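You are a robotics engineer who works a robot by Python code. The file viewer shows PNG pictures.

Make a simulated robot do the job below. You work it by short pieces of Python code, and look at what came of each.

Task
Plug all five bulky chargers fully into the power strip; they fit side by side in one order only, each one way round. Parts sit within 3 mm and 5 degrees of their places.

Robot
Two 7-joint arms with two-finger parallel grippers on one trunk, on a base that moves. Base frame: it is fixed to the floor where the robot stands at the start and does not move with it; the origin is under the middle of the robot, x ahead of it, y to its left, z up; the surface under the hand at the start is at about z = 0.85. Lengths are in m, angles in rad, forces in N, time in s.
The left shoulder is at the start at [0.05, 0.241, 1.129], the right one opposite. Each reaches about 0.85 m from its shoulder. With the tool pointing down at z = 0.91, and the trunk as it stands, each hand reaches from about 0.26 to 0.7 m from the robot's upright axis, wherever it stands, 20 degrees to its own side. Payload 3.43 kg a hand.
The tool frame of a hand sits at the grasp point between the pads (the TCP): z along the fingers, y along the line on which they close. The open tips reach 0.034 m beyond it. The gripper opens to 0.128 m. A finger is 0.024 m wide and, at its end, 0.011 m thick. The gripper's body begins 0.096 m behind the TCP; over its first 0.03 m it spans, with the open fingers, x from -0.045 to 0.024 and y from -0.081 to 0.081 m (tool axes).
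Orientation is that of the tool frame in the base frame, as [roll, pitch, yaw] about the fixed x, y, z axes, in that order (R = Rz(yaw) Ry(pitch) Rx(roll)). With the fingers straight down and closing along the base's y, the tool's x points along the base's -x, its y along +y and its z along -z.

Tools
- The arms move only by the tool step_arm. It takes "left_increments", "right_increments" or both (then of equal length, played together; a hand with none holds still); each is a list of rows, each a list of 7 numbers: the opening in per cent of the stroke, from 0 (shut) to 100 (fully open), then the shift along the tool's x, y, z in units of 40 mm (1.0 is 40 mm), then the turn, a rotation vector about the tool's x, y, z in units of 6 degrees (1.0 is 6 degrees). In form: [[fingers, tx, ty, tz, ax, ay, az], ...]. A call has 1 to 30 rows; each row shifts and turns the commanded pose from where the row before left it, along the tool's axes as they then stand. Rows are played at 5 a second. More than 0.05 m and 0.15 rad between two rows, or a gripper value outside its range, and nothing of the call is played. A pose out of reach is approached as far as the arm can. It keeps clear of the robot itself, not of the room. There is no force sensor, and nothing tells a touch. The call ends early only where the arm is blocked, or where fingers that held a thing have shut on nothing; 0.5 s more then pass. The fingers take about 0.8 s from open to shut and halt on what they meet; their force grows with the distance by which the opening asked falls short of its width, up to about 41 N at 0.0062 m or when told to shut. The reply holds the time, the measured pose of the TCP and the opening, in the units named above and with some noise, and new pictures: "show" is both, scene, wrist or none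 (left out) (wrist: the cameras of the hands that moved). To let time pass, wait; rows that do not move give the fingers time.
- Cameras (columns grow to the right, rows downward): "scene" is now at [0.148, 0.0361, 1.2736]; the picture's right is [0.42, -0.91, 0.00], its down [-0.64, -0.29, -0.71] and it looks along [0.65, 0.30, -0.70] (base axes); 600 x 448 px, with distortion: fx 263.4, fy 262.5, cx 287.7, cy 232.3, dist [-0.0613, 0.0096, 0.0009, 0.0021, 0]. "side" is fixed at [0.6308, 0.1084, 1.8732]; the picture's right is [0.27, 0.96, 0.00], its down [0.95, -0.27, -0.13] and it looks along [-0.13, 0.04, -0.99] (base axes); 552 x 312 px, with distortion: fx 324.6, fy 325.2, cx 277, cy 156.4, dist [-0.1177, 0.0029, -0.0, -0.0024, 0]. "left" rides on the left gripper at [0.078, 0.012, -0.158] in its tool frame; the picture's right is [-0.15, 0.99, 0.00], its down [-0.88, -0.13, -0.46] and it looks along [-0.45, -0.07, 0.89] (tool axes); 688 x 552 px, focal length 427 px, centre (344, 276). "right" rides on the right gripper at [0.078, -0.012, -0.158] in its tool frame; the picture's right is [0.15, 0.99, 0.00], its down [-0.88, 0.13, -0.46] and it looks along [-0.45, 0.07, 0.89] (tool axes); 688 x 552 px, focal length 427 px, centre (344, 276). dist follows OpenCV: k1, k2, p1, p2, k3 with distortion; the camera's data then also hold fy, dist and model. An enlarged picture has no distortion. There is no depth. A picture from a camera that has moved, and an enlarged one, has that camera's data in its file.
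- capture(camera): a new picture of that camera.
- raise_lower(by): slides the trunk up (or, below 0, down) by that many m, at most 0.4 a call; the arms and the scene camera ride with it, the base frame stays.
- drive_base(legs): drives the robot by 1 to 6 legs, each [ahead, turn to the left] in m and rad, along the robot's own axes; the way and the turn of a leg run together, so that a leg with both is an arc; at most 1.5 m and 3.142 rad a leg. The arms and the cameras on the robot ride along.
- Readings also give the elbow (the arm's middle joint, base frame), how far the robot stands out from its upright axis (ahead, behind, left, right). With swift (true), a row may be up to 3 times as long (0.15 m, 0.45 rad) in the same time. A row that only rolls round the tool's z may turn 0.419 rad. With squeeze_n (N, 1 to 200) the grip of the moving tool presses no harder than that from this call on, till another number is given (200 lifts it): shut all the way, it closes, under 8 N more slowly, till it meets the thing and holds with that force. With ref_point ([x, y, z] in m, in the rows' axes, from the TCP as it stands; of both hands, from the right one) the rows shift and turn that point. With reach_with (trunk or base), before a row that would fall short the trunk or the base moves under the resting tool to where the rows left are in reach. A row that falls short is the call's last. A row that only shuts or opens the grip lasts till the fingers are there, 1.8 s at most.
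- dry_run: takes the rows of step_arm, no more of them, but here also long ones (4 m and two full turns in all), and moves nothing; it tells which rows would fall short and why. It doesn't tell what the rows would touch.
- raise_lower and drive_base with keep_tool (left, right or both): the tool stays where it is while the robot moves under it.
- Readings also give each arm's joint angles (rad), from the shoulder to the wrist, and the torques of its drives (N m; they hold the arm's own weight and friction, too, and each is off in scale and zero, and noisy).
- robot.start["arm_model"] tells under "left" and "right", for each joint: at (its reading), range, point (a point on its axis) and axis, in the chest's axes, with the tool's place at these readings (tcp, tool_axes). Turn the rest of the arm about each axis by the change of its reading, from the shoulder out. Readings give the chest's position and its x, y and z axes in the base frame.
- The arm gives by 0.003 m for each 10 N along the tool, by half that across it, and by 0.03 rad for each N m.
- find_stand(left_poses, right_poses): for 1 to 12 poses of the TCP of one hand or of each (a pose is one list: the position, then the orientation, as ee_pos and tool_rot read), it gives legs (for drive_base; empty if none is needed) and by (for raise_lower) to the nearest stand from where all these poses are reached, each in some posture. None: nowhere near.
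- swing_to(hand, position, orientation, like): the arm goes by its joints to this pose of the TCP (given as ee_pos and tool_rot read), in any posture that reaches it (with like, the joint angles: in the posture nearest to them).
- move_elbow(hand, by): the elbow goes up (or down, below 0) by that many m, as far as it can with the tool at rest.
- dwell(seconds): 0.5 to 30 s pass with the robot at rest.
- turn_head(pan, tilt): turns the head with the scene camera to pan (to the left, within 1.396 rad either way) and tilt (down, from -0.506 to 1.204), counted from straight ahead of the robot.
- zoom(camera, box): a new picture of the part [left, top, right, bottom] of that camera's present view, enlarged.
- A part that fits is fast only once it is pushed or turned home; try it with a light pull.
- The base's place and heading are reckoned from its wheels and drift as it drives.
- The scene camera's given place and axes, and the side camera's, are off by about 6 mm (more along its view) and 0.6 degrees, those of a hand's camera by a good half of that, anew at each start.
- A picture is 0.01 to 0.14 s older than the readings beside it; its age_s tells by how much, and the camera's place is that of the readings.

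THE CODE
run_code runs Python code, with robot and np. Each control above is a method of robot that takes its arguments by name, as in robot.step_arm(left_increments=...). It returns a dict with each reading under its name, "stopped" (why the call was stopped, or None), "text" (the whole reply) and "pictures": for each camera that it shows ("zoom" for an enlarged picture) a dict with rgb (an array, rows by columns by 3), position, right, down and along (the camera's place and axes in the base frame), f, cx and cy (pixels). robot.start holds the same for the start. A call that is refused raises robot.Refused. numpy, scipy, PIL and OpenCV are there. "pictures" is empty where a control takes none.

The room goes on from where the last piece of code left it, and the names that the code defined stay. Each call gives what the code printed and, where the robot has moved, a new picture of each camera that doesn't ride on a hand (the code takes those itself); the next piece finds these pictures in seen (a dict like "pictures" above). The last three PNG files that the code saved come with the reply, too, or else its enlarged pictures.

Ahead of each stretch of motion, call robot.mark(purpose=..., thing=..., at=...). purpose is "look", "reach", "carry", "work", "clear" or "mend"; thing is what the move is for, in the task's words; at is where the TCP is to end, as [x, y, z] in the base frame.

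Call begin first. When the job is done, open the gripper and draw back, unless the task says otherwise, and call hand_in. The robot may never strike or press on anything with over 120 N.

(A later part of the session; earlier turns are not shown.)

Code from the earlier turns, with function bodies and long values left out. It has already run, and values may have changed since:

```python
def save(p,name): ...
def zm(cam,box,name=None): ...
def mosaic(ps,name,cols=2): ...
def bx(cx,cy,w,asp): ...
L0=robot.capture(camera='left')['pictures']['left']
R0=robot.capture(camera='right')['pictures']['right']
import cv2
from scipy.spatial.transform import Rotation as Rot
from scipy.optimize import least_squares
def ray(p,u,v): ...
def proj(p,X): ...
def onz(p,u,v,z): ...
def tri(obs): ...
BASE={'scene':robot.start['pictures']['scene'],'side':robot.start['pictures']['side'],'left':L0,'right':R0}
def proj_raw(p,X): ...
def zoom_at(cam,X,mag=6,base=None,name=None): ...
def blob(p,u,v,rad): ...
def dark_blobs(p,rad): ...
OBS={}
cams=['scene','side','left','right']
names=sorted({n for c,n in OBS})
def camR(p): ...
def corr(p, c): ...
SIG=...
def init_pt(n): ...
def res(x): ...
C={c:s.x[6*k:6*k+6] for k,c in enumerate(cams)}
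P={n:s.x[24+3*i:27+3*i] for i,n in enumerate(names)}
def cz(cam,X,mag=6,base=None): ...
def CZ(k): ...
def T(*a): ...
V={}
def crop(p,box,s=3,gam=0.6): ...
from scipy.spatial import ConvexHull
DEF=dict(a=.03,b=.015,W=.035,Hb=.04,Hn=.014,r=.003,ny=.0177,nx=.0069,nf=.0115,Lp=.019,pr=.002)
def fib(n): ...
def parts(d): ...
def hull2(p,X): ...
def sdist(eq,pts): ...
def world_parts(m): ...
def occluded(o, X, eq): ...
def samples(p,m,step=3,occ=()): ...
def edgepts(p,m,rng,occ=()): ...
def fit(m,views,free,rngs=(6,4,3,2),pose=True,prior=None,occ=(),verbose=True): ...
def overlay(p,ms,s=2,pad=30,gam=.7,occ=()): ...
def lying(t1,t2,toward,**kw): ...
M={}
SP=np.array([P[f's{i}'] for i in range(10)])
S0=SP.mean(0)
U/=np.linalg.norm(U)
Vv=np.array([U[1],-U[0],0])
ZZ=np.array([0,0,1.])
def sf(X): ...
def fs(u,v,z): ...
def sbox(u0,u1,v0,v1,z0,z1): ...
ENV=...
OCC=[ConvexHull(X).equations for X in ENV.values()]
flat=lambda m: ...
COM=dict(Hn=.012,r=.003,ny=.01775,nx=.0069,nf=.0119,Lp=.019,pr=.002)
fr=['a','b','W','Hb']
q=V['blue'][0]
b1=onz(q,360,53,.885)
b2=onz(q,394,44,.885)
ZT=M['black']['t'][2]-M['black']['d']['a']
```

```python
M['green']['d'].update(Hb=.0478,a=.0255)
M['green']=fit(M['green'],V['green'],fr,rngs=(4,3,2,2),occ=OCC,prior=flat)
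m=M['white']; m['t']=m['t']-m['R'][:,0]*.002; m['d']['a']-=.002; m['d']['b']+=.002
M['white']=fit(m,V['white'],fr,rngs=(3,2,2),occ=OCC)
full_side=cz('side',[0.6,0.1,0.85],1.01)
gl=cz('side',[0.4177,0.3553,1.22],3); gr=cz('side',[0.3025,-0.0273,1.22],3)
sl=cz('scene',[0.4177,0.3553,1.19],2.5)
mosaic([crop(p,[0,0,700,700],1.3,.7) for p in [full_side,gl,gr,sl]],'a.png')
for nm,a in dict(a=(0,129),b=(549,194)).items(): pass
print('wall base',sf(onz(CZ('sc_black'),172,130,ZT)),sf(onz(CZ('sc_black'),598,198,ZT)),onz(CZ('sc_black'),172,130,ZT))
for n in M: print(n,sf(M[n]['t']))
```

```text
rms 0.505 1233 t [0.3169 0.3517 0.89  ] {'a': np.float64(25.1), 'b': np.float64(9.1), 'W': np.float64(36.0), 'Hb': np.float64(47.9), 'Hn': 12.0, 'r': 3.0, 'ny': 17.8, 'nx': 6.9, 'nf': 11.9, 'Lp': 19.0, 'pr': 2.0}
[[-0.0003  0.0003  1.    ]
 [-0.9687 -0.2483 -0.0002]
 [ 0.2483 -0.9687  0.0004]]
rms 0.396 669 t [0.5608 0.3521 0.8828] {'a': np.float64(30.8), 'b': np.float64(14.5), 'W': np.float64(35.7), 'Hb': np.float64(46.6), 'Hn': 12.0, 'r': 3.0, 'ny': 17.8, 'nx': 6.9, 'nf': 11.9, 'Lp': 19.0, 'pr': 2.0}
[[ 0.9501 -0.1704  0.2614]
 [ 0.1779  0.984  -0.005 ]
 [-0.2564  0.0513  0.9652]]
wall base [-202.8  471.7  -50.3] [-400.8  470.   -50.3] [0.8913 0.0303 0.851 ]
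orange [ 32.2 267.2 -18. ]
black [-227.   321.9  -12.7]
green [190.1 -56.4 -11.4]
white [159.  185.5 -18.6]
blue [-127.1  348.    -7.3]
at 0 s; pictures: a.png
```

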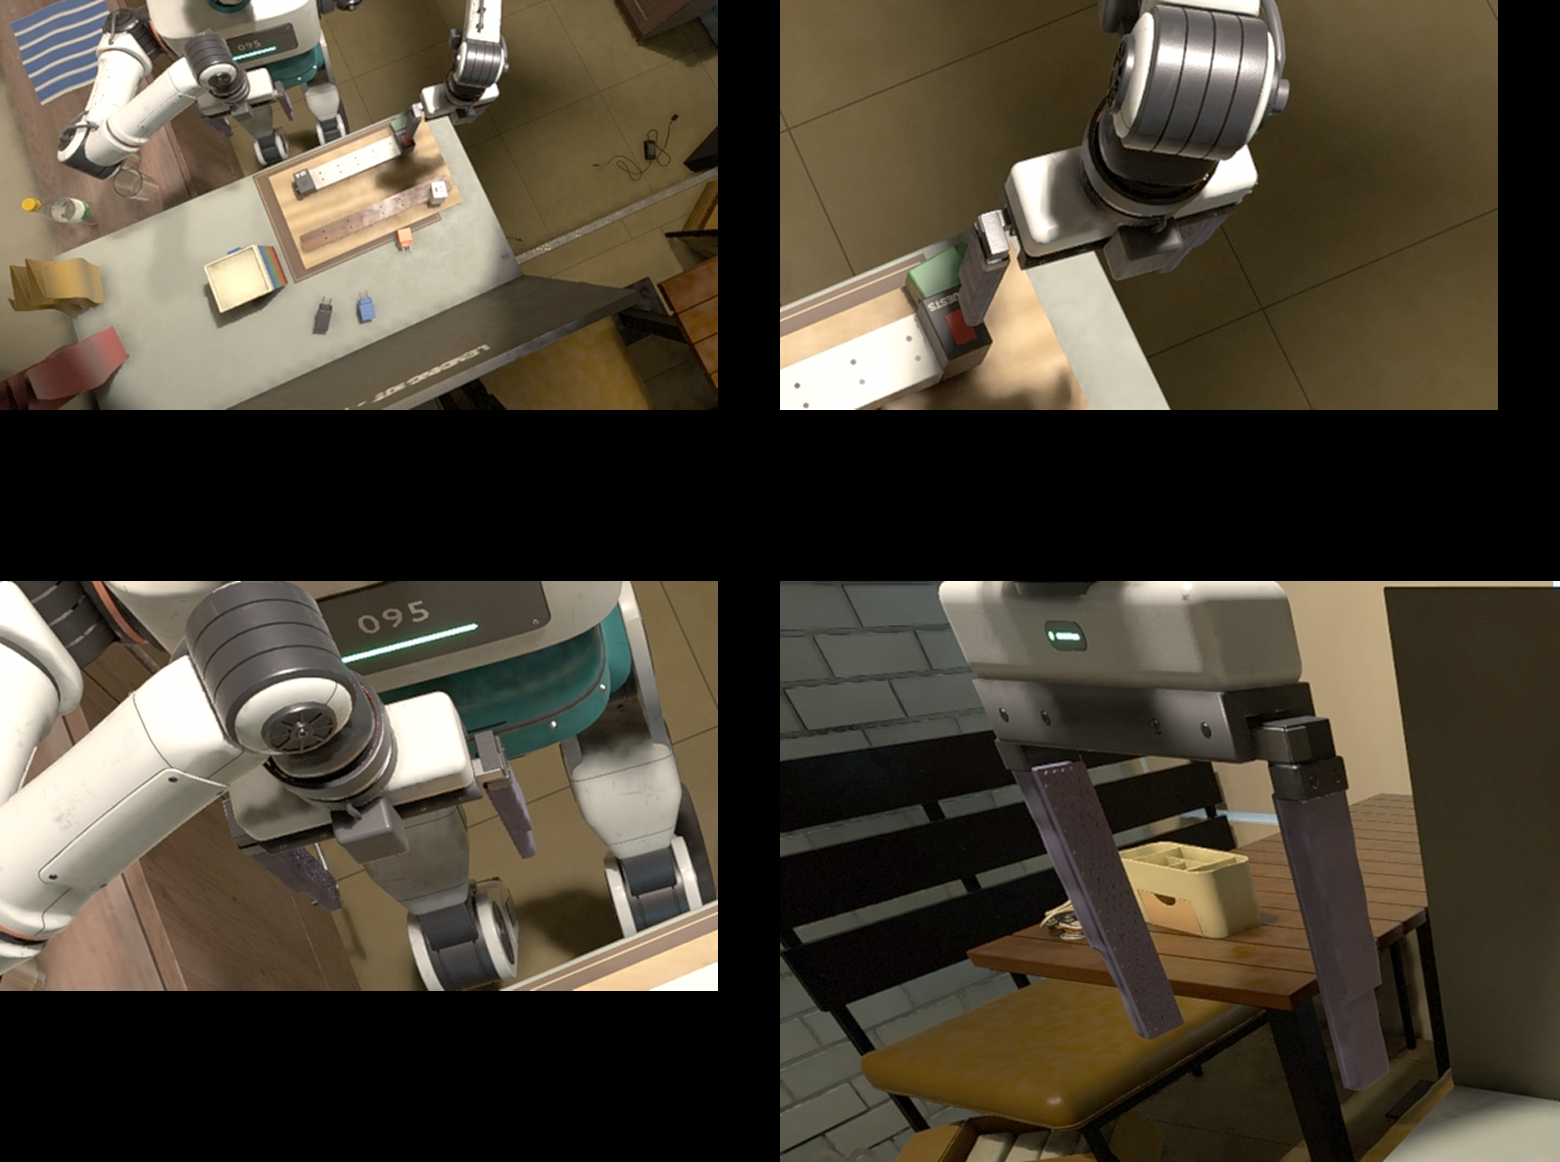

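```python
st=robot.start
def pose_of(r,h='left'): return np.array(r[h+'_ee_pos']),Rot.from_euler('xyz',r[h+'_tool_rot']).as_matrix()
pL,RL=pose_of(st)
print('cam in tool',RL.T@(L0['position']-pL),RL.T@camR(L0))
def finger_pts(p,R,wd,s):
    return np.array([[x,s*(wd/2+y),z] for x in(-.012,.012) for y in(0,.011) for z in(.034,0)])@R.T+p
def draw(p,X,gam=.5,col=(0,255,0)):
    im=crop(p,[0,0,2000,2000],1,gam)['rgb']
    for a in proj(p,X): cv2.circle(im,(int(a[0]),int(a[1])),2,col,-1)
    return {'rgb':im}
ims=[];FV={}
for cam in('left','scene'):
    for s_ in(-1,1):
        X=finger_pts(pL,RL,.128,s_); q=cz(cam,X[[0,4]].mean(0),5); FV[(cam,s_)]=q; ims.append(draw(q,X))
mosaic(ims,'a.png')
AM=st['arm_model']; CH=np.array([0,0,1.129])
def fk(q,h='left'):
    a=AM[h]; R=np.eye(3); t=np.zeros(3); pts=[]
    for i in range(7):
        pt=np.array(a['point'][i]); pts.append(R@pt+t)
        Ri=Rot.from_rotvec(np.array(a['axis'][i])*(q[i]-a['at'][i])).as_matrix()
        t=t+R@(pt-Ri@pt); R=R@Ri
    return R@np.array(a['tcp'])+t+CH,R@np.array(a['tool_axes']).T,np.array(pts)+CH
def ik(p,R,q0,h='left'):
    rg=np.array(AM[h]['range']); q0=np.clip(q0,rg[:,0]+1e-3,rg[:,1]-1e-3)
    def f(q):
        a,b,_=fk(q,h); return np.r_[(a-p)*100,Rot.from_matrix(b@R.T).as_rotvec()*30,(q-q0)*.2,.3*((q-rg.mean(1))/(np.ptp(rg,axis=1)/2))**4]
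    s=least_squares(f,q0,bounds=(rg[:,0],rg[:,1])); return s.x,np.linalg.norm(s.fun[:6])
def grasp_in(beta,tipx,tipz):
    b=np.radians(beta); z=np.array([-np.sin(b),0,-np.cos(b)]); x=np.array([np.cos(b),0,-np.sin(b)])
    return np.array([tipx,0,tipz])-.034*z,np.stack([x,np.cross(z,x),z],1)
def tool_for(m,g): return m['R']@g[0]+m['t'],m['R']@g[1]
PITCH=.05255
def socket(i,h=0): return dict(t=S0+U*PITCH*(i-2)+ZZ*h,R=np.stack([U,np.cross(ZZ,U),ZZ],1))
def staged(n,u,v,z): return dict(t=fs(u,v,z)+ZZ*M[n]['d']['a'],R=np.stack([ZZ,np.cross(-U,ZZ),-U],1),d=M[n]['d'])
q=np.array(st['left_joint angles'])
seq=[('g pick',tool_for(M['green'],grasp_in(90,-.018,.013))),('g stage',tool_for(staged('green',90,150,-14.5),grasp_in(90,-.018,.013))),
('g regrasp',tool_for(staged('green',90,150,-14.5),grasp_in(40,-.012,.022))),('g ins',tool_for(socket(0),grasp_in(40,-.012,.022))),
('b pick',tool_for(M['blue'],grasp_in(135,-.025,.04))),('b stage',tool_for(staged('blue',60,150,-14.5),grasp_in(135,-.025,.04))),
('b regr',tool_for(staged('blue',60,150,-14.5),grasp_in(40,-.012,.022))),('b ins',tool_for(socket(1),grasp_in(40,-.012,.022))),
('k pick',tool_for(M['black'],grasp_in(135,-.02,.045))),('k stage',tool_for(staged('black',60,150,-14.5),grasp_in(135,-.025,.04))),
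('k ins',tool_for(socket(2),grasp_in(40,-.012,.022))),('o pick',tool_for(M['orange'],grasp_in(45,-.012,.022))),('o ins',tool_for(socket(3),grasp_in(45,-.012,.022))),
('w pick',tool_for(M['white'],grasp_in(20,-.006,.025))),('w ins',tool_for(socket(4),grasp_in(20,-.006,.025)))]
for n,(p,R) in seq:
    q,e=ik(p,R,q); print(n,p,np.round(q,2),round(e,2),fk(q)[2][3])
```

```text
cam in tool [ 0.0764  0.0136 -0.1604] [[-0.1474 -0.8795 -0.4525]
 [ 0.9891 -0.1304 -0.0687]
 [ 0.0014 -0.4577  0.8891]]
g pick [0.3202 0.3391 0.906 ] [-0.37  1.88  0.29  2.29  1.73 -1.31 -0.52] 0.01 [0.1038 0.5347 1.2151]
g stage [0.5362 0.2662 0.928 ] [-1.06  2.52  0.85  1.42  2.06 -1.27 -0.86] 0.02 [0.2841 0.4091 1.245 ]
g regrasp [0.5407 0.2315 0.9218] [-1.15  2.57  1.04  1.72  1.49 -1.78 -0.48] 12.78 [0.3002 0.3955 1.2293]
g ins [0.4097 0.076  0.9494] [-1.04  2.27  0.94  2.09  2.18 -0.61 -0.63] 0.01 [0.2387 0.4677 1.2266]
b pick [0.7749 0.0886 0.8931] [-1.15  2.57  0.86  1.58  1.07 -0.51  1.33] 14.71 [0.3004 0.3972 1.2262]
b stage [0.5405 0.2335 0.9289] [-1.    2.42  0.43  1.38  0.04  0.96  1.36] 0.01 [0.2602 0.439  1.2437]
b regr [0.5446 0.2017 0.9397] [-1.15  2.57  1.11  1.74 -1.63  1.81  2.67] 14.42 [0.3    0.3949 1.2306]
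b ins [0.4029 0.1281 0.9494] [-0.93  2.13  0.81  2.11 -0.87  0.68  2.32] 0.0 [0.1989 0.4969 1.2233]
k pick [ 0.7646 -0.0225  0.8927] [-1.15  2.57  0.81  1.51 -0.88  0.18  3.  ] 19.66 [0.3003 0.3978 1.2254]
k stage [0.5405 0.2335 0.9235] [-1.12  2.29  0.7   1.38 -0.26  0.97  1.54] 0.01 [0.2502 0.465  1.2081]
k ins [0.3961 0.1803 0.9494] [-0.58  2.17  0.35  2.1  -0.5   0.65  1.9 ] 0.0 [0.1654 0.493  1.2695]
o pick [0.6123 0.2409 0.8952] [-1.07  2.44  0.65  1.84 -2.36  0.61  1.6 ] 0.01 [0.2722 0.4314 1.2334]
o ins [0.3891 0.2345 0.9474] [-0.69  1.78  0.55  2.03 -0.76  0.94  1.95] 0.0 [0.1098 0.5425 1.1746]
w pick [0.5516 0.3541 0.9392] [-1.08  2.5   0.77  1.14 -0.98  1.41  0.09] 0.02 [0.2839 0.4144 1.2373]
w ins [0.3831 0.2803 0.9583] [-0.32  2.24  0.15  2.06 -0.72  0.91  2.04] 0.01 [0.1296 0.4821 1.3081]
at 0 s; pictures: a.png
```

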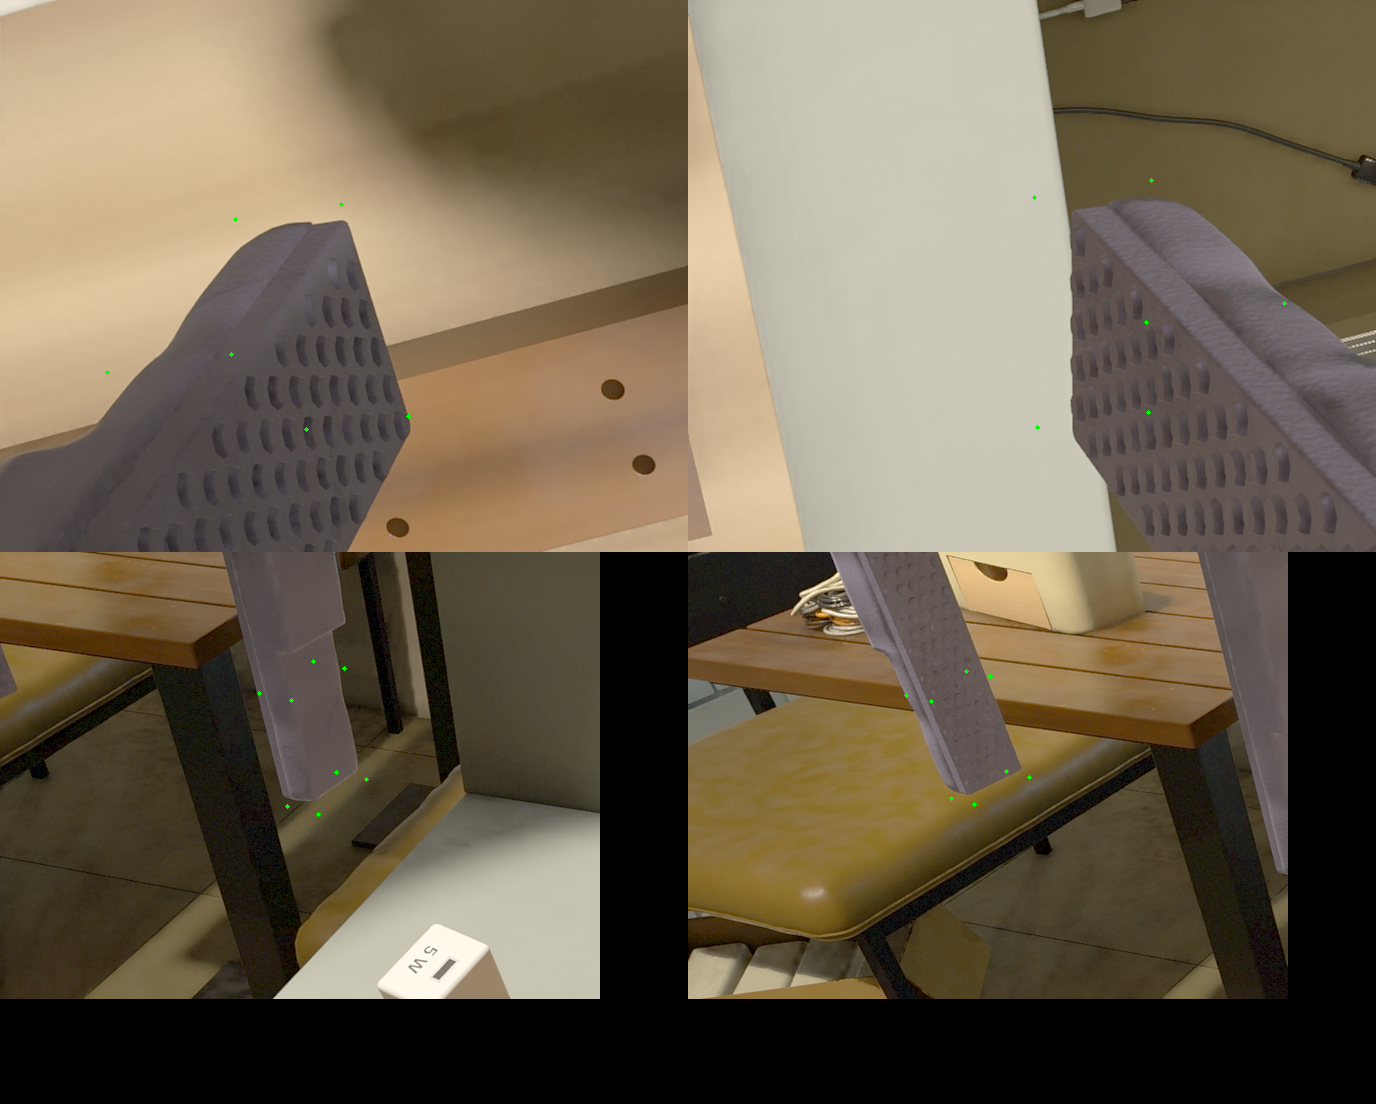

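```python
pR,RR=pose_of(st,'right')
ims=[]
for cam in('right','scene'):
    for s_ in(-1,1):
        X=finger_pts(pR,RR,.128,s_); q=cz(cam,X[[0,4]].mean(0),5); FV[('R'+cam,s_)]=q; ims.append(draw(q,X))
mosaic(ims,'a.png')
mosaic([crop(FV[('left',-1)],[320,195,380,255],8,.5),crop(FV[('left',-1)],[380,400,440,460],8,.5),crop(FV[('left',1)],[360,180,420,240],8,.5),crop(FV[('left',1)],[360,405,420,465],8,.5),crop(FV[('scene',1)],[255,190,345,260],5,.5)],'b.png',3)
print(RR.T@(R0['position']-pR),RR.T@camR(R0))
```

```text
[ 0.0765 -0.0119 -0.159 ] [[ 0.1455 -0.8799 -0.4522]
 [ 0.9894  0.1283  0.0686]
 [-0.0024 -0.4574  0.8892]]
at 0 s; pictures: a.png, b.png
```

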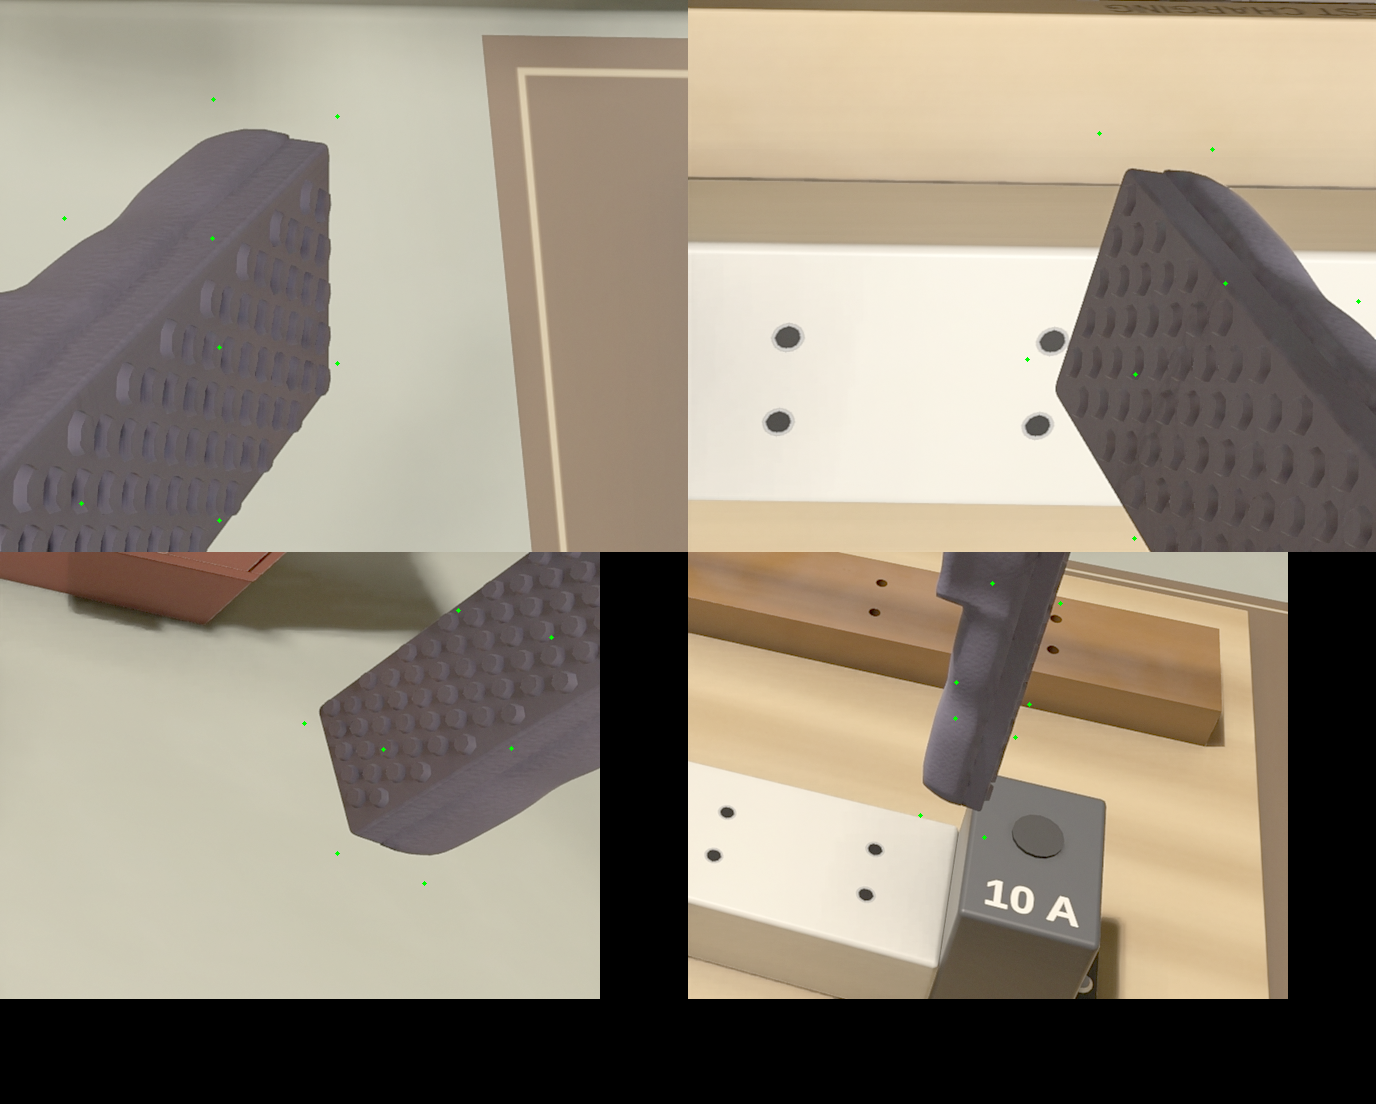

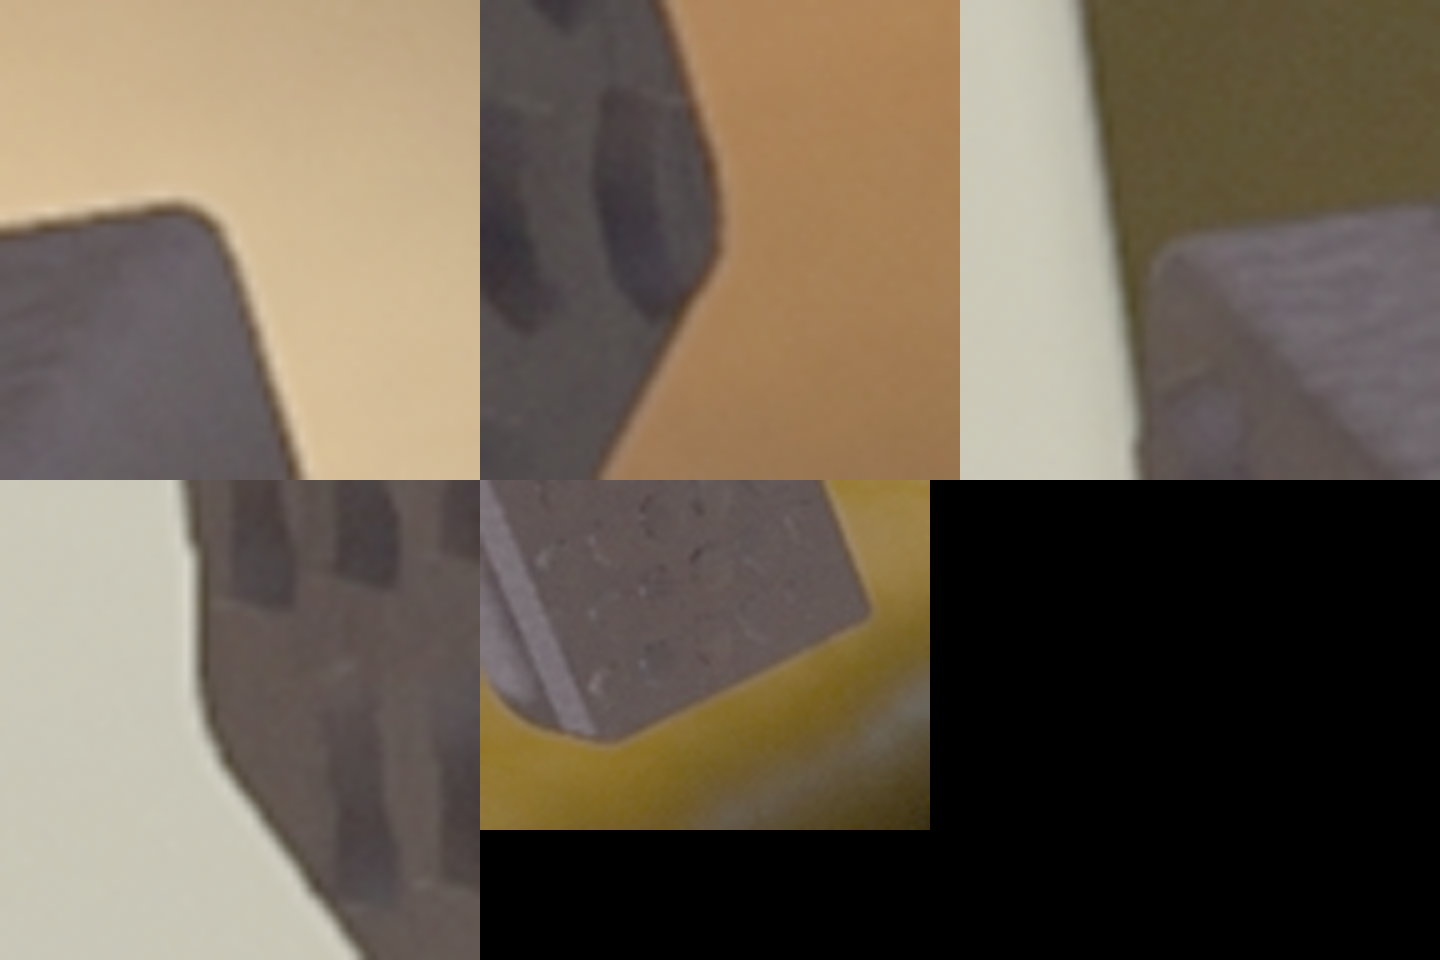

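```python
def nrm(p,u,v): return ((u+.5-p['cx'])/p['f'],(v+.5-p['cy'])/p['f'],p['f'])
OBS={k:(o[0]+.5/o[2],o[1]+.5/o[2],o[2]) for k,o in OBS.items()}
def ortho(M_): a,_,b=np.linalg.svd(M_); return a@b
HE0={'left':(np.array([.078,.012,-.158]),ortho(np.array([[-.1460,-.8797,-.4524],[.9893,-.1295,-.0670],[0,-.4574,.8892]]))),
     'right':(np.array([.078,-.012,-.158]),ortho(np.array([[.1460,-.8797,-.4524],[.9893,.1295,.0670],[0,-.4574,.8892]])))}
def tool_from_pic(p,h):
    R=camR(p)@HE0[h][1].T; return np.array(p['position'])-R@HE0[h][0],R
# snapshot: hand, list of (p,R,sp,sr) priors, width, obs list (cam,name,(x,y,f),sigma px)
SN=[dict(h='left',pri=[(pL,RL,.0012,.002),(*tool_from_pic(L0,'left'),.0012,.002)],w=.128,obs=[('left',n,o,.4) for (c,n),o in OBS.items() if c=='left']),
    dict(h='right',pri=[(pR,RR,.0012,.002),(*tool_from_pic(R0,'right'),.0012,.002)],w=.128,obs=[('right',n,o,.4) for (c,n),o in OBS.items() if c=='right'])]
FIX=[(c,n,o,.4) for (c,n),o in OBS.items() if c in('scene','side')]
for k,cam,key,sx,sy,u,v in [(0,'left','left',1,-1,346,219.5),(0,'left','left',-1,-1,410.5,429),(0,'left','left',1,1,383.5,209.5),(0,'left','left',-1,1,385,436),
    (0,'scene','scene',1,1,277,242.5),(0,'scene','scene',-1,1,333,216.5),
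    (1,'right','Rright',1,-1,328,144),(1,'right','Rright',-1,-1,328,389),(1,'right','Rright',1,1,439,168),(1,'right','Rright',-1,1,367,389),
    (1,'scene','Rscene',-1,-1,319,157),(1,'scene','Rscene',1,-1,351,281)]:
    SN[k]['obs'].append((cam,('f',sx,sy),nrm(FV[(key,sy)],u,v),1.5))
def bundle(verbose=True):
    global C,HE,P,FG
    n0=27+3*len(names)
    def unpack(x):
        he={h:(HE0[h][0]+HE0[h][1]@x[o:o+3],HE0[h][1]@Rot.from_rotvec(x[o+3:o+6]).as_matrix()) for h,o in(('left',12),('right',18))}
        tp=[(s['pri'][0][0]+x[n0+6*i:n0+6*i+3],Rot.from_rotvec(x[n0+6*i+3:n0+6*i+6]).as_matrix()@s['pri'][0][1]) for i,s in enumerate(SN)]
        return {'scene':x[:6],'side':x[6:12]},he,np.array([.0118,.0008,.033])+x[24:27],{n:P[n]+x[27+3*i:30+3*i] for i,n in enumerate(names)},tp
    def f(x):
        c,he,fg,PP,tp=unpack(x); r=[x[:24]/np.concatenate([SIG[k] for k in cams]),x[24:27]/[.0005,.0005,.0015]]
        fc={}
        for k in c: q=corr(BASE[k],c[k]); fc[k]=(q['position'],camR(q))
        def e(cp,X,o,sg): d=cp[1].T@(X-cp[0]); return (d[:2]/d[2]-o[:2])*o[2]/sg
        for cam,n,o,sg in FIX: r.append(e(fc[cam],PP[n],o,sg))
        for s,(p,R) in zip(SN,tp):
            for a,b,sp,sr in s['pri']: r+=[(p-a)/sp,Rot.from_matrix(R@b.T).as_rotvec()/sr]
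            for cam,n,o,sg in s['obs']:
                X=PP[n] if isinstance(n,str) else p+R@[n[1]*fg[0],n[2]*(s['w']/2+fg[1]),fg[2]]
                r.append(e(fc[cam] if cam in fc else (p+R@he[cam][0],R@he[cam][1]),X,o,sg))
        for g in 'sr':
            zs=np.array([PP[n][2] for n in names if n[0]==g]); r.append((zs-zs.mean())/0.00005)
        r.append(np.array([np.linalg.norm(PP[f's{2*i}']-PP[f's{2*i+1}'])-.019 for i in range(5)])/.00003)
        return np.concatenate(r)
    s=least_squares(lambda y:f(y*1e-3),np.zeros(n0+6*len(SN))); x=s.x*1e-3
    old=np.mean([P[f's{i}'] for i in range(10)],0)
    c,HE,FG,P,tp=unpack(x); C.update(c)
    for a,t in zip(SN,tp): a['pose']=t
    if verbose:
        print('chi2',round(s.cost*2,1),len(s.fun)-len(x)); print(x[:24].reshape(4,6),FG)
        print('strip shift',np.mean([P[f's{i}'] for i in range(10)],0)-old,'sd',np.sqrt(np.diag(np.linalg.inv(s.jac.T@s.jac)))[[27,28,29,12,13,14]])
        for a in SN: print([np.round((a['pose'][0]-b[0])*1000,1) for b in a['pri']],[np.round(Rot.from_matrix(a['pose'][1]@b[1].T).as_rotvec()*1000,1) for b in a['pri']])
def setframe():
    global S0,U,Vv,ENV,OCC,PITCH
    oS,oR=S0,np.stack([U,Vv,ZZ],1)
    SP=np.array([P[f's{i}'] for i in range(10)]); S0=SP.mean(0)
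    U=(SP[8]+SP[9]-SP[0]-SP[1]);U[2]=0;PITCH=np.linalg.norm(U)/8;U/=np.linalg.norm(U); Vv=np.array([U[1],-U[0],0])
    dR=np.stack([U,Vv,ZZ],1)@oR.T
    for m in M.values(): m['t']=S0+dR@(m['t']-oS); m['R']=dR@m['R']
    ENV={'board':sbox(-234,234,-63,214.6,-49,-36.5),'rail':sbox(-215,214.7,126.5,173.7,-38,-14.5),'strip':sbox(-132,120,-28.2,28.2,-38,0),
     'fuse':sbox(-175,-132,-29.5,29.5,-38,29.5),'switch':sbox(120,163.5,-29.5,29.5,-38,30)}
    OCC=[ConvexHull(X).equations for X in ENV.values()]
def handcam(p,pose,h='left'):
    q=dict(p); q['position']=pose[0]+pose[1]@HE[h][0]; q['right'],q['down'],q['along']=(pose[1]@HE[h][1]).T; return q
bundle(); setframe(); print(S0,U,PITCH)
```

```text
chi2 38.2 131
[[-0.0014  0.0005  0.0027  0.0061 -0.0003  0.0007]
 [ 0.0021  0.0011 -0.0063 -0.0042  0.0038  0.0017]
 [-0.0018 -0.0014 -0.0045  0.002  -0.0024  0.0025]
 [-0.0017  0.0012  0.0073 -0.0015 -0.0006  0.0001]] [0.0117 0.0008 0.0327]
strip shift [ 0.0001 -0.0011 -0.0011] sd [0.826  0.6883 1.5044 0.3736 0.6911 1.167 ]
[array([0.2, 0.7, 0.4]), array([-1.4, -0.6, -2. ])] [array([-0.8,  0.1, -0.8]), array([0.5, 0.2, 0.7])]
[array([1.2, 0. , 1.3]), array([-0.2, -0.4,  0.3])] [array([ 1.2,  0. , -0.7]), array([-1. , -0.3, -0.3])]
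[0.3975 0.1694 0.9002] [-0.1292  0.9916  0.    ] 0.052519294941852195
at 0 s; pictures: none, as the robot has not moved
```

```python
def staged(n,u,v,z,yaw=0):
    Rz=Rot.from_euler('z',yaw,degrees=True).as_matrix()
    return dict(t=fs(u,v,z)+ZZ*M[n]['d']['a'],R=Rz@np.stack([ZZ,np.cross(-U,ZZ),-U],1),d=M[n]['d'])
def mkseq(u,v,z,be=40):
  G=grasp_in(be,-.012,.022)
  return [('g pick',tool_for(M['green'],grasp_in(90,-.018,.013))),('g stage',tool_for(staged('green',u,v,z),grasp_in(90,-.018,.013))),
('g regrasp',tool_for(staged('green',u,v,z),G)),('g ins',tool_for(socket(0),G)),
('b pick',tool_for(M['blue'],grasp_in(135,-.025,.04))),('b stage',tool_for(staged('blue',u,v,z),grasp_in(135,-.025,.04))),('b mid',tool_for(staged('blue',u,v,z),grasp_in(90,-.02,.03))),
('b regr',tool_for(staged('blue',u,v,z),G)),('b ins',tool_for(socket(1),G)),
('k pick',tool_for(M['black'],grasp_in(135,-.02,.045))),('k stage',tool_for(staged('black',u,v,z),grasp_in(135,-.025,.04))),
('k ins',tool_for(socket(2),G)),('o pick',tool_for(M['orange'],grasp_in(45,-.012,.022))),('o ins',tool_for(socket(3),grasp_in(45,-.012,.022))),
('w pick',tool_for(M['white'],grasp_in(20,-.006,.025))),('w ins',tool_for(socket(4),grasp_in(20,-.006,.025)))]
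for args in [(90,150,-14.5),(215,78,-36.5)]:
    q=np.array([0.6,1.3,-0.5,2.2,1.5,-1.6,-0.5]); print(args)
    for n,(p,R) in mkseq(*args):
        for i in range(3): q,e=ik(p,R,q)
        print(n,p,np.round(q,2),round(e,2),fk(q)[2][3])
def rows_for(start,poses,opens):
    rows=[];p,R=start
    for (p2,R2),o in zip(poses,opens):
        rows.append([float(np.clip(o/.128*100,0,100))]+list(map(float,R.T@(p2-p)/.04))+list(map(float,np.degrees(Rot.from_matrix(R.T@R2).as_rotvec())/6))); p,R=p2,R2
    return rows
sq=[x[1] for x in mkseq(215,78,-36.5)][:8]
print(robot.dry_run(left_increments=rows_for(SN[0]['pose'],sq,[.06]*8))['text'])
```

```text
(90, 150, -14.5)
g pick [0.3203 0.338  0.9049] [ 1.01  1.44 -0.94  2.29  1.57 -1.68 -0.48] 0.0 [0.1054 0.5461 1.1084]
g stage [0.5363 0.2652 0.9269] [ 1.7   0.75 -1.67  1.42  1.67 -1.58 -0.77] 0.0 [0.2894 0.4368 1.1587]
g regrasp [0.5408 0.2304 0.9207] [ 1.78  0.04 -2.23  1.03  1.62 -1.88 -0.62] 0.0 [0.356  0.2382 1.1823]
g ins [0.4098 0.0751 0.9483] [ 1.52  0.97 -1.51  2.09  1.81 -0.94 -0.4 ] 0.0 [0.2407 0.4862 1.1209]
b pick [0.775  0.0876 0.8919] [ 1.43  0.12 -1.52  0.76  0.9  -0.88  0.82] 0.0 [0.3571 0.2583 1.0854]
b stage [0.5367 0.2622 0.9277] [ 1.08  0.96 -0.92  1.34  1.97 -1.42 -1.17] 0.0 [0.2235 0.4866 1.0507]
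b mid [0.5385 0.2483 0.9427] [ 1.76  0.7  -1.71  1.41  1.72 -1.58 -0.74] 0.0 [0.2958 0.4257 1.1739]
b regr [0.5408 0.2304 0.9386] [ 1.83  0.04 -2.25  1.04  1.66 -1.89 -0.63] 0.0 [0.3534 0.238  1.1955]
b ins [0.403  0.1271 0.9483] [ 1.54  1.14 -1.54  2.11  1.92 -0.97 -0.58] 0.0 [0.198  0.5142 1.1255]
k pick [ 0.7647 -0.0235  0.8916] [ 1.44 -0.07 -1.54  0.5   1.34 -0.7   0.18] 0.01 [0.3551 0.1985 1.0888]
k stage [0.5367 0.2622 0.9224] [ 1.13  0.99 -1.02  1.34  2.02 -1.38 -1.2 ] 0.0 [0.2225 0.49   1.0596]
k ins [0.3962 0.1792 0.9483] [ 1.07  1.24 -1.    2.1   1.91 -1.17 -0.69] 0.0 [0.1566 0.5293 1.0832]
o pick [0.6124 0.2399 0.894 ] [ 1.36  0.93 -1.53  1.84  0.75 -1.   -2.09] 0.0 [0.2464 0.4784 1.0884]
o ins [0.3892 0.2335 0.9463] [ 1.27  1.45 -1.3   2.03  2.18 -1.08 -1.03] 0.0 [0.1057 0.5465 1.1172]
w pick [0.5516 0.353  0.9381] [ 1.75  0.76 -1.74  1.14  1.72 -1.66 -2.95] 0.01 [0.2847 0.4411 1.167 ]
w ins [0.3832 0.2792 0.9572] [ 1.72  1.35 -1.57  2.06  1.9  -1.43 -0.73] 0.0 [0.1351 0.5396 1.1421]
(215, 78, -36.5)
g pick [0.3203 0.338  0.9049] [ 1.01  1.44 -0.94  2.29  1.57 -1.68 -0.48] 0.0 [0.1054 0.5461 1.1084]
g stage [0.4488 0.3798 0.9049] [ 1.55  1.19 -1.5   1.75  1.57 -1.62 -0.88] 0.0 [0.1839 0.5214 1.127 ]
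g regrasp [0.4533 0.3451 0.8987] [ 1.9   0.48 -2.29  1.66  1.51 -1.81 -0.38] 0.0 [0.3215 0.3703 1.207 ]
g ins [0.4098 0.0751 0.9483] [ 1.54  0.97 -1.53  2.09  1.82 -0.93 -0.41] 0.0 [0.2407 0.4863 1.1234]
b pick [0.775  0.0876 0.8919] [ 1.43  0.12 -1.53  0.76  0.91 -0.87  0.82] 0.0 [0.3572 0.2583 1.0861]
b stage [0.4491 0.3769 0.9057] [ 0.95  1.34 -0.99  1.43  2.22 -1.41 -1.47] 0.0 [0.1273 0.5391 1.0875]
b mid [0.451  0.363  0.9207] [ 1.66  1.16 -1.6   1.76  1.62 -1.62 -0.84] 0.0 [0.193  0.5166 1.1412]
b regr [0.4533 0.3451 0.9166] [ 1.95  0.48 -2.3   1.68  1.54 -1.82 -0.4 ] 0.0 [0.3173 0.3698 1.2212]
b ins [0.403  0.1271 0.9483] [ 1.56  1.14 -1.55  2.11  1.93 -0.97 -0.58] 0.0 [0.198  0.5142 1.1273]
k pick [ 0.7647 -0.0235  0.8916] [ 1.44 -0.07 -1.54  0.5   1.35 -0.7   0.18] 0.01 [0.3551 0.1985 1.0891]
k stage [0.4491 0.3769 0.9004] [ 1.03  1.35 -1.1   1.43  2.25 -1.38 -1.49] 0.0 [0.128  0.5396 1.0927]
k ins [0.3962 0.1792 0.9483] [ 1.13  1.25 -1.06  2.1   1.93 -1.15 -0.7 ] 0.0 [0.1563 0.5302 1.089 ]
o pick [0.6124 0.2399 0.894 ] [ 1.38  0.93 -1.55  1.84  0.76 -0.99 -2.08] 0.0 [0.2469 0.4784 1.0915]
o ins [0.3892 0.2335 0.9463] [ 1.28  1.45 -1.31  2.03  2.18 -1.08 -1.03] 0.0 [0.1057 0.5465 1.1177]
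w pick [0.5516 0.353  0.9381] [ 1.75  0.76 -1.74  1.14  1.73 -1.66 -2.95] 0.01 [0.2847 0.4411 1.1671]
w ins [0.3832 0.2792 0.9572] [ 1.72  1.35 -1.57  2.06  1.9  -1.43 -0.73] 0.0 [0.1351 0.5396 1.1422]
left hand would fall short: row 3, 4, 5, 6, 8 (row 3: joint 1, 2 at its end (1 is at the shoulder); short by 0.008 m and 0.157 rad; another posture of the arm reaches the last pose; with reach_with the robot looks for a place from which the rows are in reach)
at 0 s; pictures: scene, side
```

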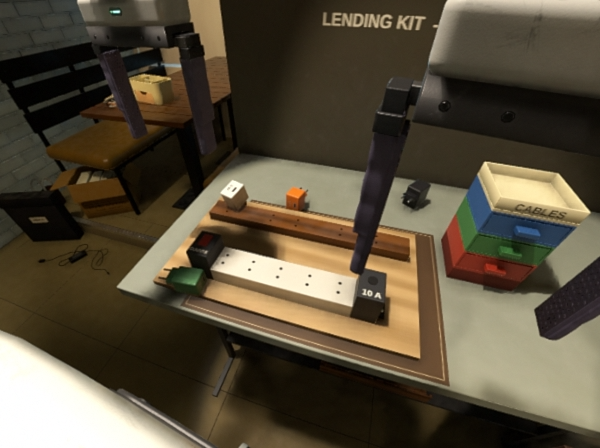

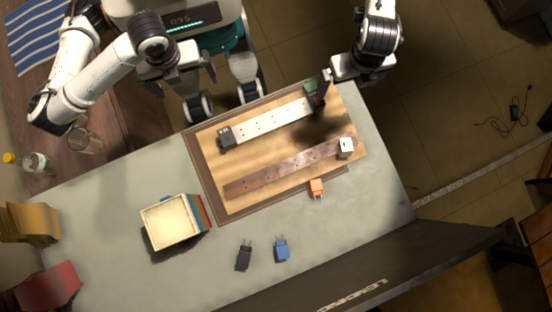

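```python
G0=grasp_in(90,-.018,.0145)
p,R=tool_for(M['green'],G0); ph=p+ZZ*.105
q1=np.array([1.3,1.44,-1.2,2.29,1.57,-1.68,-0.48])
q1,e=ik(ph,R,q1); print(q1,e)
qs=np.array(st['left_joint angles'])
for t in np.linspace(0,1,6):
    a,b,c=fk(qs+(q1-qs)*t); print(a,b[:,2],c[3])
def eul(R): return [float(x) for x in Rot.from_matrix(R).as_euler('xyz')]
def fl(p): return [round(float(x),4) for x in p]
robot.mark(purpose='reach',thing='green charger',at=fl(p))
r=robot.swing_to(hand='left',position=[float(x) for x in ph],orientation=eul(R),like=[float(x) for x in q1])
print(r['text']); CMD=(ph,R); OPEN=.128; LAST=r
print(ph,eul(R))
LP=robot.capture(camera='left')['pictures']['left']; save(LP,'l.png')
print(tool_from_pic(LP,'left')[0],eul(tool_from_pic(LP,'left')[1]))
```

```text
[ 1.7269  1.3837 -1.2983  2.2104  1.8589 -1.8897 -0.4423] 0.00512106580629802
[0.4174 0.3557 1.1275] [ 0.0012 -0.0009 -1.    ] [0.1392 0.4643 1.3258]
[0.3541 0.4399 1.1188] [ 0.029  -0.02   -0.9994] [0.0586 0.5035 1.295 ]
[0.3112 0.4606 1.0741] [ 0.0235 -0.1174 -0.9928] [0.0178 0.5319 1.2333]
[0.3023 0.4306 1.029 ] [-0.004  -0.1955 -0.9807] [0.0252 0.5479 1.1707]
[0.3115 0.3788 1.0074] [-0.0306 -0.1678 -0.9853] [0.0696 0.551  1.1363]
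[0.3206 0.3366 1.0098] [ 0.0004 -0.0004 -1.    ] [0.1249 0.5421 1.1462]
clock: 4.3
left_ee_pos: [0.3211, 0.3372, 1.0098]
left_tool_rot: [3.141, 0.003, 1.82]
left_gripper_width: 0.128
left_joint angles: [1.689, 1.381, -1.258, 2.208, 1.855, -1.895, -0.44]
left_joint torques: [6.5, -1.31, 5.79, -1.71, -0.18, -0.07, 0.02]
left_elbow: [0.1259, 0.5429, 1.147]
right_ee_pos: [0.3026, -0.0272, 1.127]
right_tool_rot: [-3.14, 0.0, -3.141]
right_gripper_width: 0.1281
right_joint angles: [1.923, 0.253, -1.138, 1.822, -1.075, 1.955, -1.4]
right_joint torques: [8.07, 0.33, 4.2, -1.99, 0.08, 0.11, -0.01]
right_elbow: [0.3328, -0.2999, 1.2437]
trunk travel left (down, up): [-0.3, 0.101]
robot x, y, heading: [0.0004, -0.0017, -0.002]
stands out: [0.403, 0.28, 0.607, 0.362]
chest position: [0.0014, 0.0015, 1.128]
chest axes: [[1.0, 0.0, 0.0], [0.0, 1.0, -0.0001], [0.0, 0.0001, 1.0]]
head pan, tilt: [0.433, 0.777]
[0.3206 0.3366 1.0099] [3.141362501439831, 0.00038269682156921725, 1.8218107253142835]
[0.3211 0.3378 1.0109] [3.1411400716985725, -0.0010716073504970502, 1.8220697061142272]
at 4 s; pictures: scene, side, l.png
```

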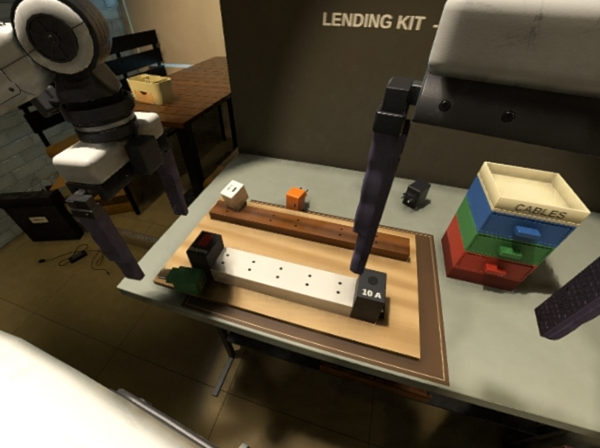

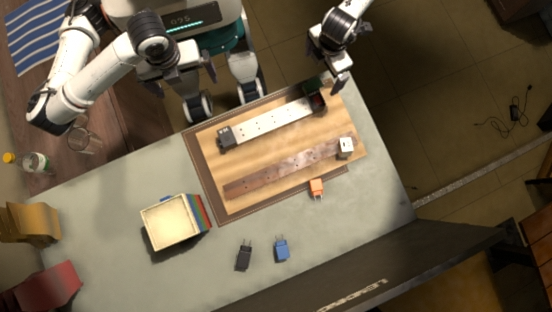

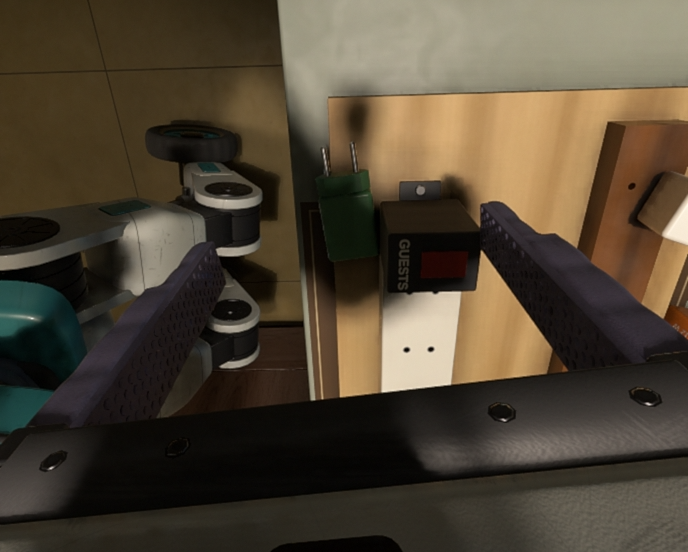

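```python
def meanpose(L):
    return np.mean([a[0] for a in L],0),Rot.from_matrix([a[1] for a in L]).mean().as_matrix()
def snap(holes,add=True,show=True):
    global LP,TP
    LP=robot.capture(camera='left')['pictures']['left']
    pri=[(*pose_of(LAST),.0012,.002),(*tool_from_pic(LP,'left'),.0012,.002)]
    TP=meanpose(pri); obs=[]
    for n in holes:
        q=handcam(zoom_at('left',P[n],6,LP),TP); u,v=proj(q,P[n])[0]-.5
        rad=q['f']*0.0024/np.linalg.norm(P[n]-q['position'])
        if not(2*rad<u<688-2*rad and 2*rad<v<552-2*rad): print(n,'out'); continue
        d=dark_blobs(q,rad); yy,xx=np.mgrid[:552,:688]; d[np.hypot(xx-u,yy-v)>rad*2]=-9; v2,u2=np.unravel_index(d.argmax(),d.shape)
        b=blob(q,u2,v2,rad); ok=.6<b[2]/rad<1.5 and b[3]>.45
        if show: print(n,np.round([b[0]-u,b[1]-v,rad,b[2],b[3]],2),ok)
        if ok: obs.append(('left',n,nrm(q,b[0],b[1]),1.0))
    def f(x):
        p,R=TP[0]+x[:3],Rot.from_rotvec(x[3:]).as_matrix()@TP[1]; r=[x[:3]/.001,x[3:]/.0015]
        for c,n,o,sg in obs:
            d=(R@HE['left'][1]).T@(P[n]-p-R@HE['left'][0]); r.append((d[:2]/d[2]-o[:2])*o[2]/sg)
        return np.concatenate(r)
    s=least_squares(lambda y:f(y*1e-3),np.zeros(6)); x=s.x*1e-3
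    print('pose corr',np.round(s.x,2),'chi2',round(2*s.cost,1))
    TP=(TP[0]+x[:3],Rot.from_rotvec(x[3:]).as_matrix()@TP[1])
    if add and obs: SN.append(dict(h='left',pri=pri,w=LAST['left_gripper_width'],obs=obs))
def lz(X,mag=4): return handcam(zoom_at('left',X,mag,LP),TP)
def wire(im,p,X8,col=(0,255,0)):
    uv=proj(p,X8)-.5
    for i in range(8):
        for k in(1,2,4):
            if i<i^k: cv2.line(im,tuple((uv[i]*16).astype(int).tolist()),tuple((uv[i^k]*16).astype(int).tolist()),col,1,cv2.LINE_AA,4)
def cen(m): d=m['d']; return m['t']+m['R']@[(d['b']-d['a'])/2,0,(d['Hb']-.007)/2]
snap(['s6','s7','r8'])
a=lz(cen(M['green']),4); b=lz(fs(145,0,0),4)
im=crop(b,[0,0,700,700],1,.5); wire(im['rgb'],b,ENV['switch'])
c=cz('side',fs(145,0,0)); im2=crop(c,[0,0,700,700],1,.5); wire(im2['rgb'],c,ENV['switch'])
c=cz('side',fs(-145,0,0)); im3=crop(c,[0,0,700,700],1,.5); wire(im3['rgb'],c,ENV['fuse'])
mosaic([overlay(a,M['green'],gam=.5),im,im2,im3],'a.png')
```

```text
s6 [-5.38 -4.62 17.87 17.31  0.94] True
s7 [-5.53 -4.32 17.72 17.34  0.94] True
r8 [-6.4  -1.7  17.29 22.28  0.84] True
pose corr [ 0.54 -0.18  0.55 -0.6   0.25  1.11] chi2 1.6
at 4 s; pictures: a.png
```

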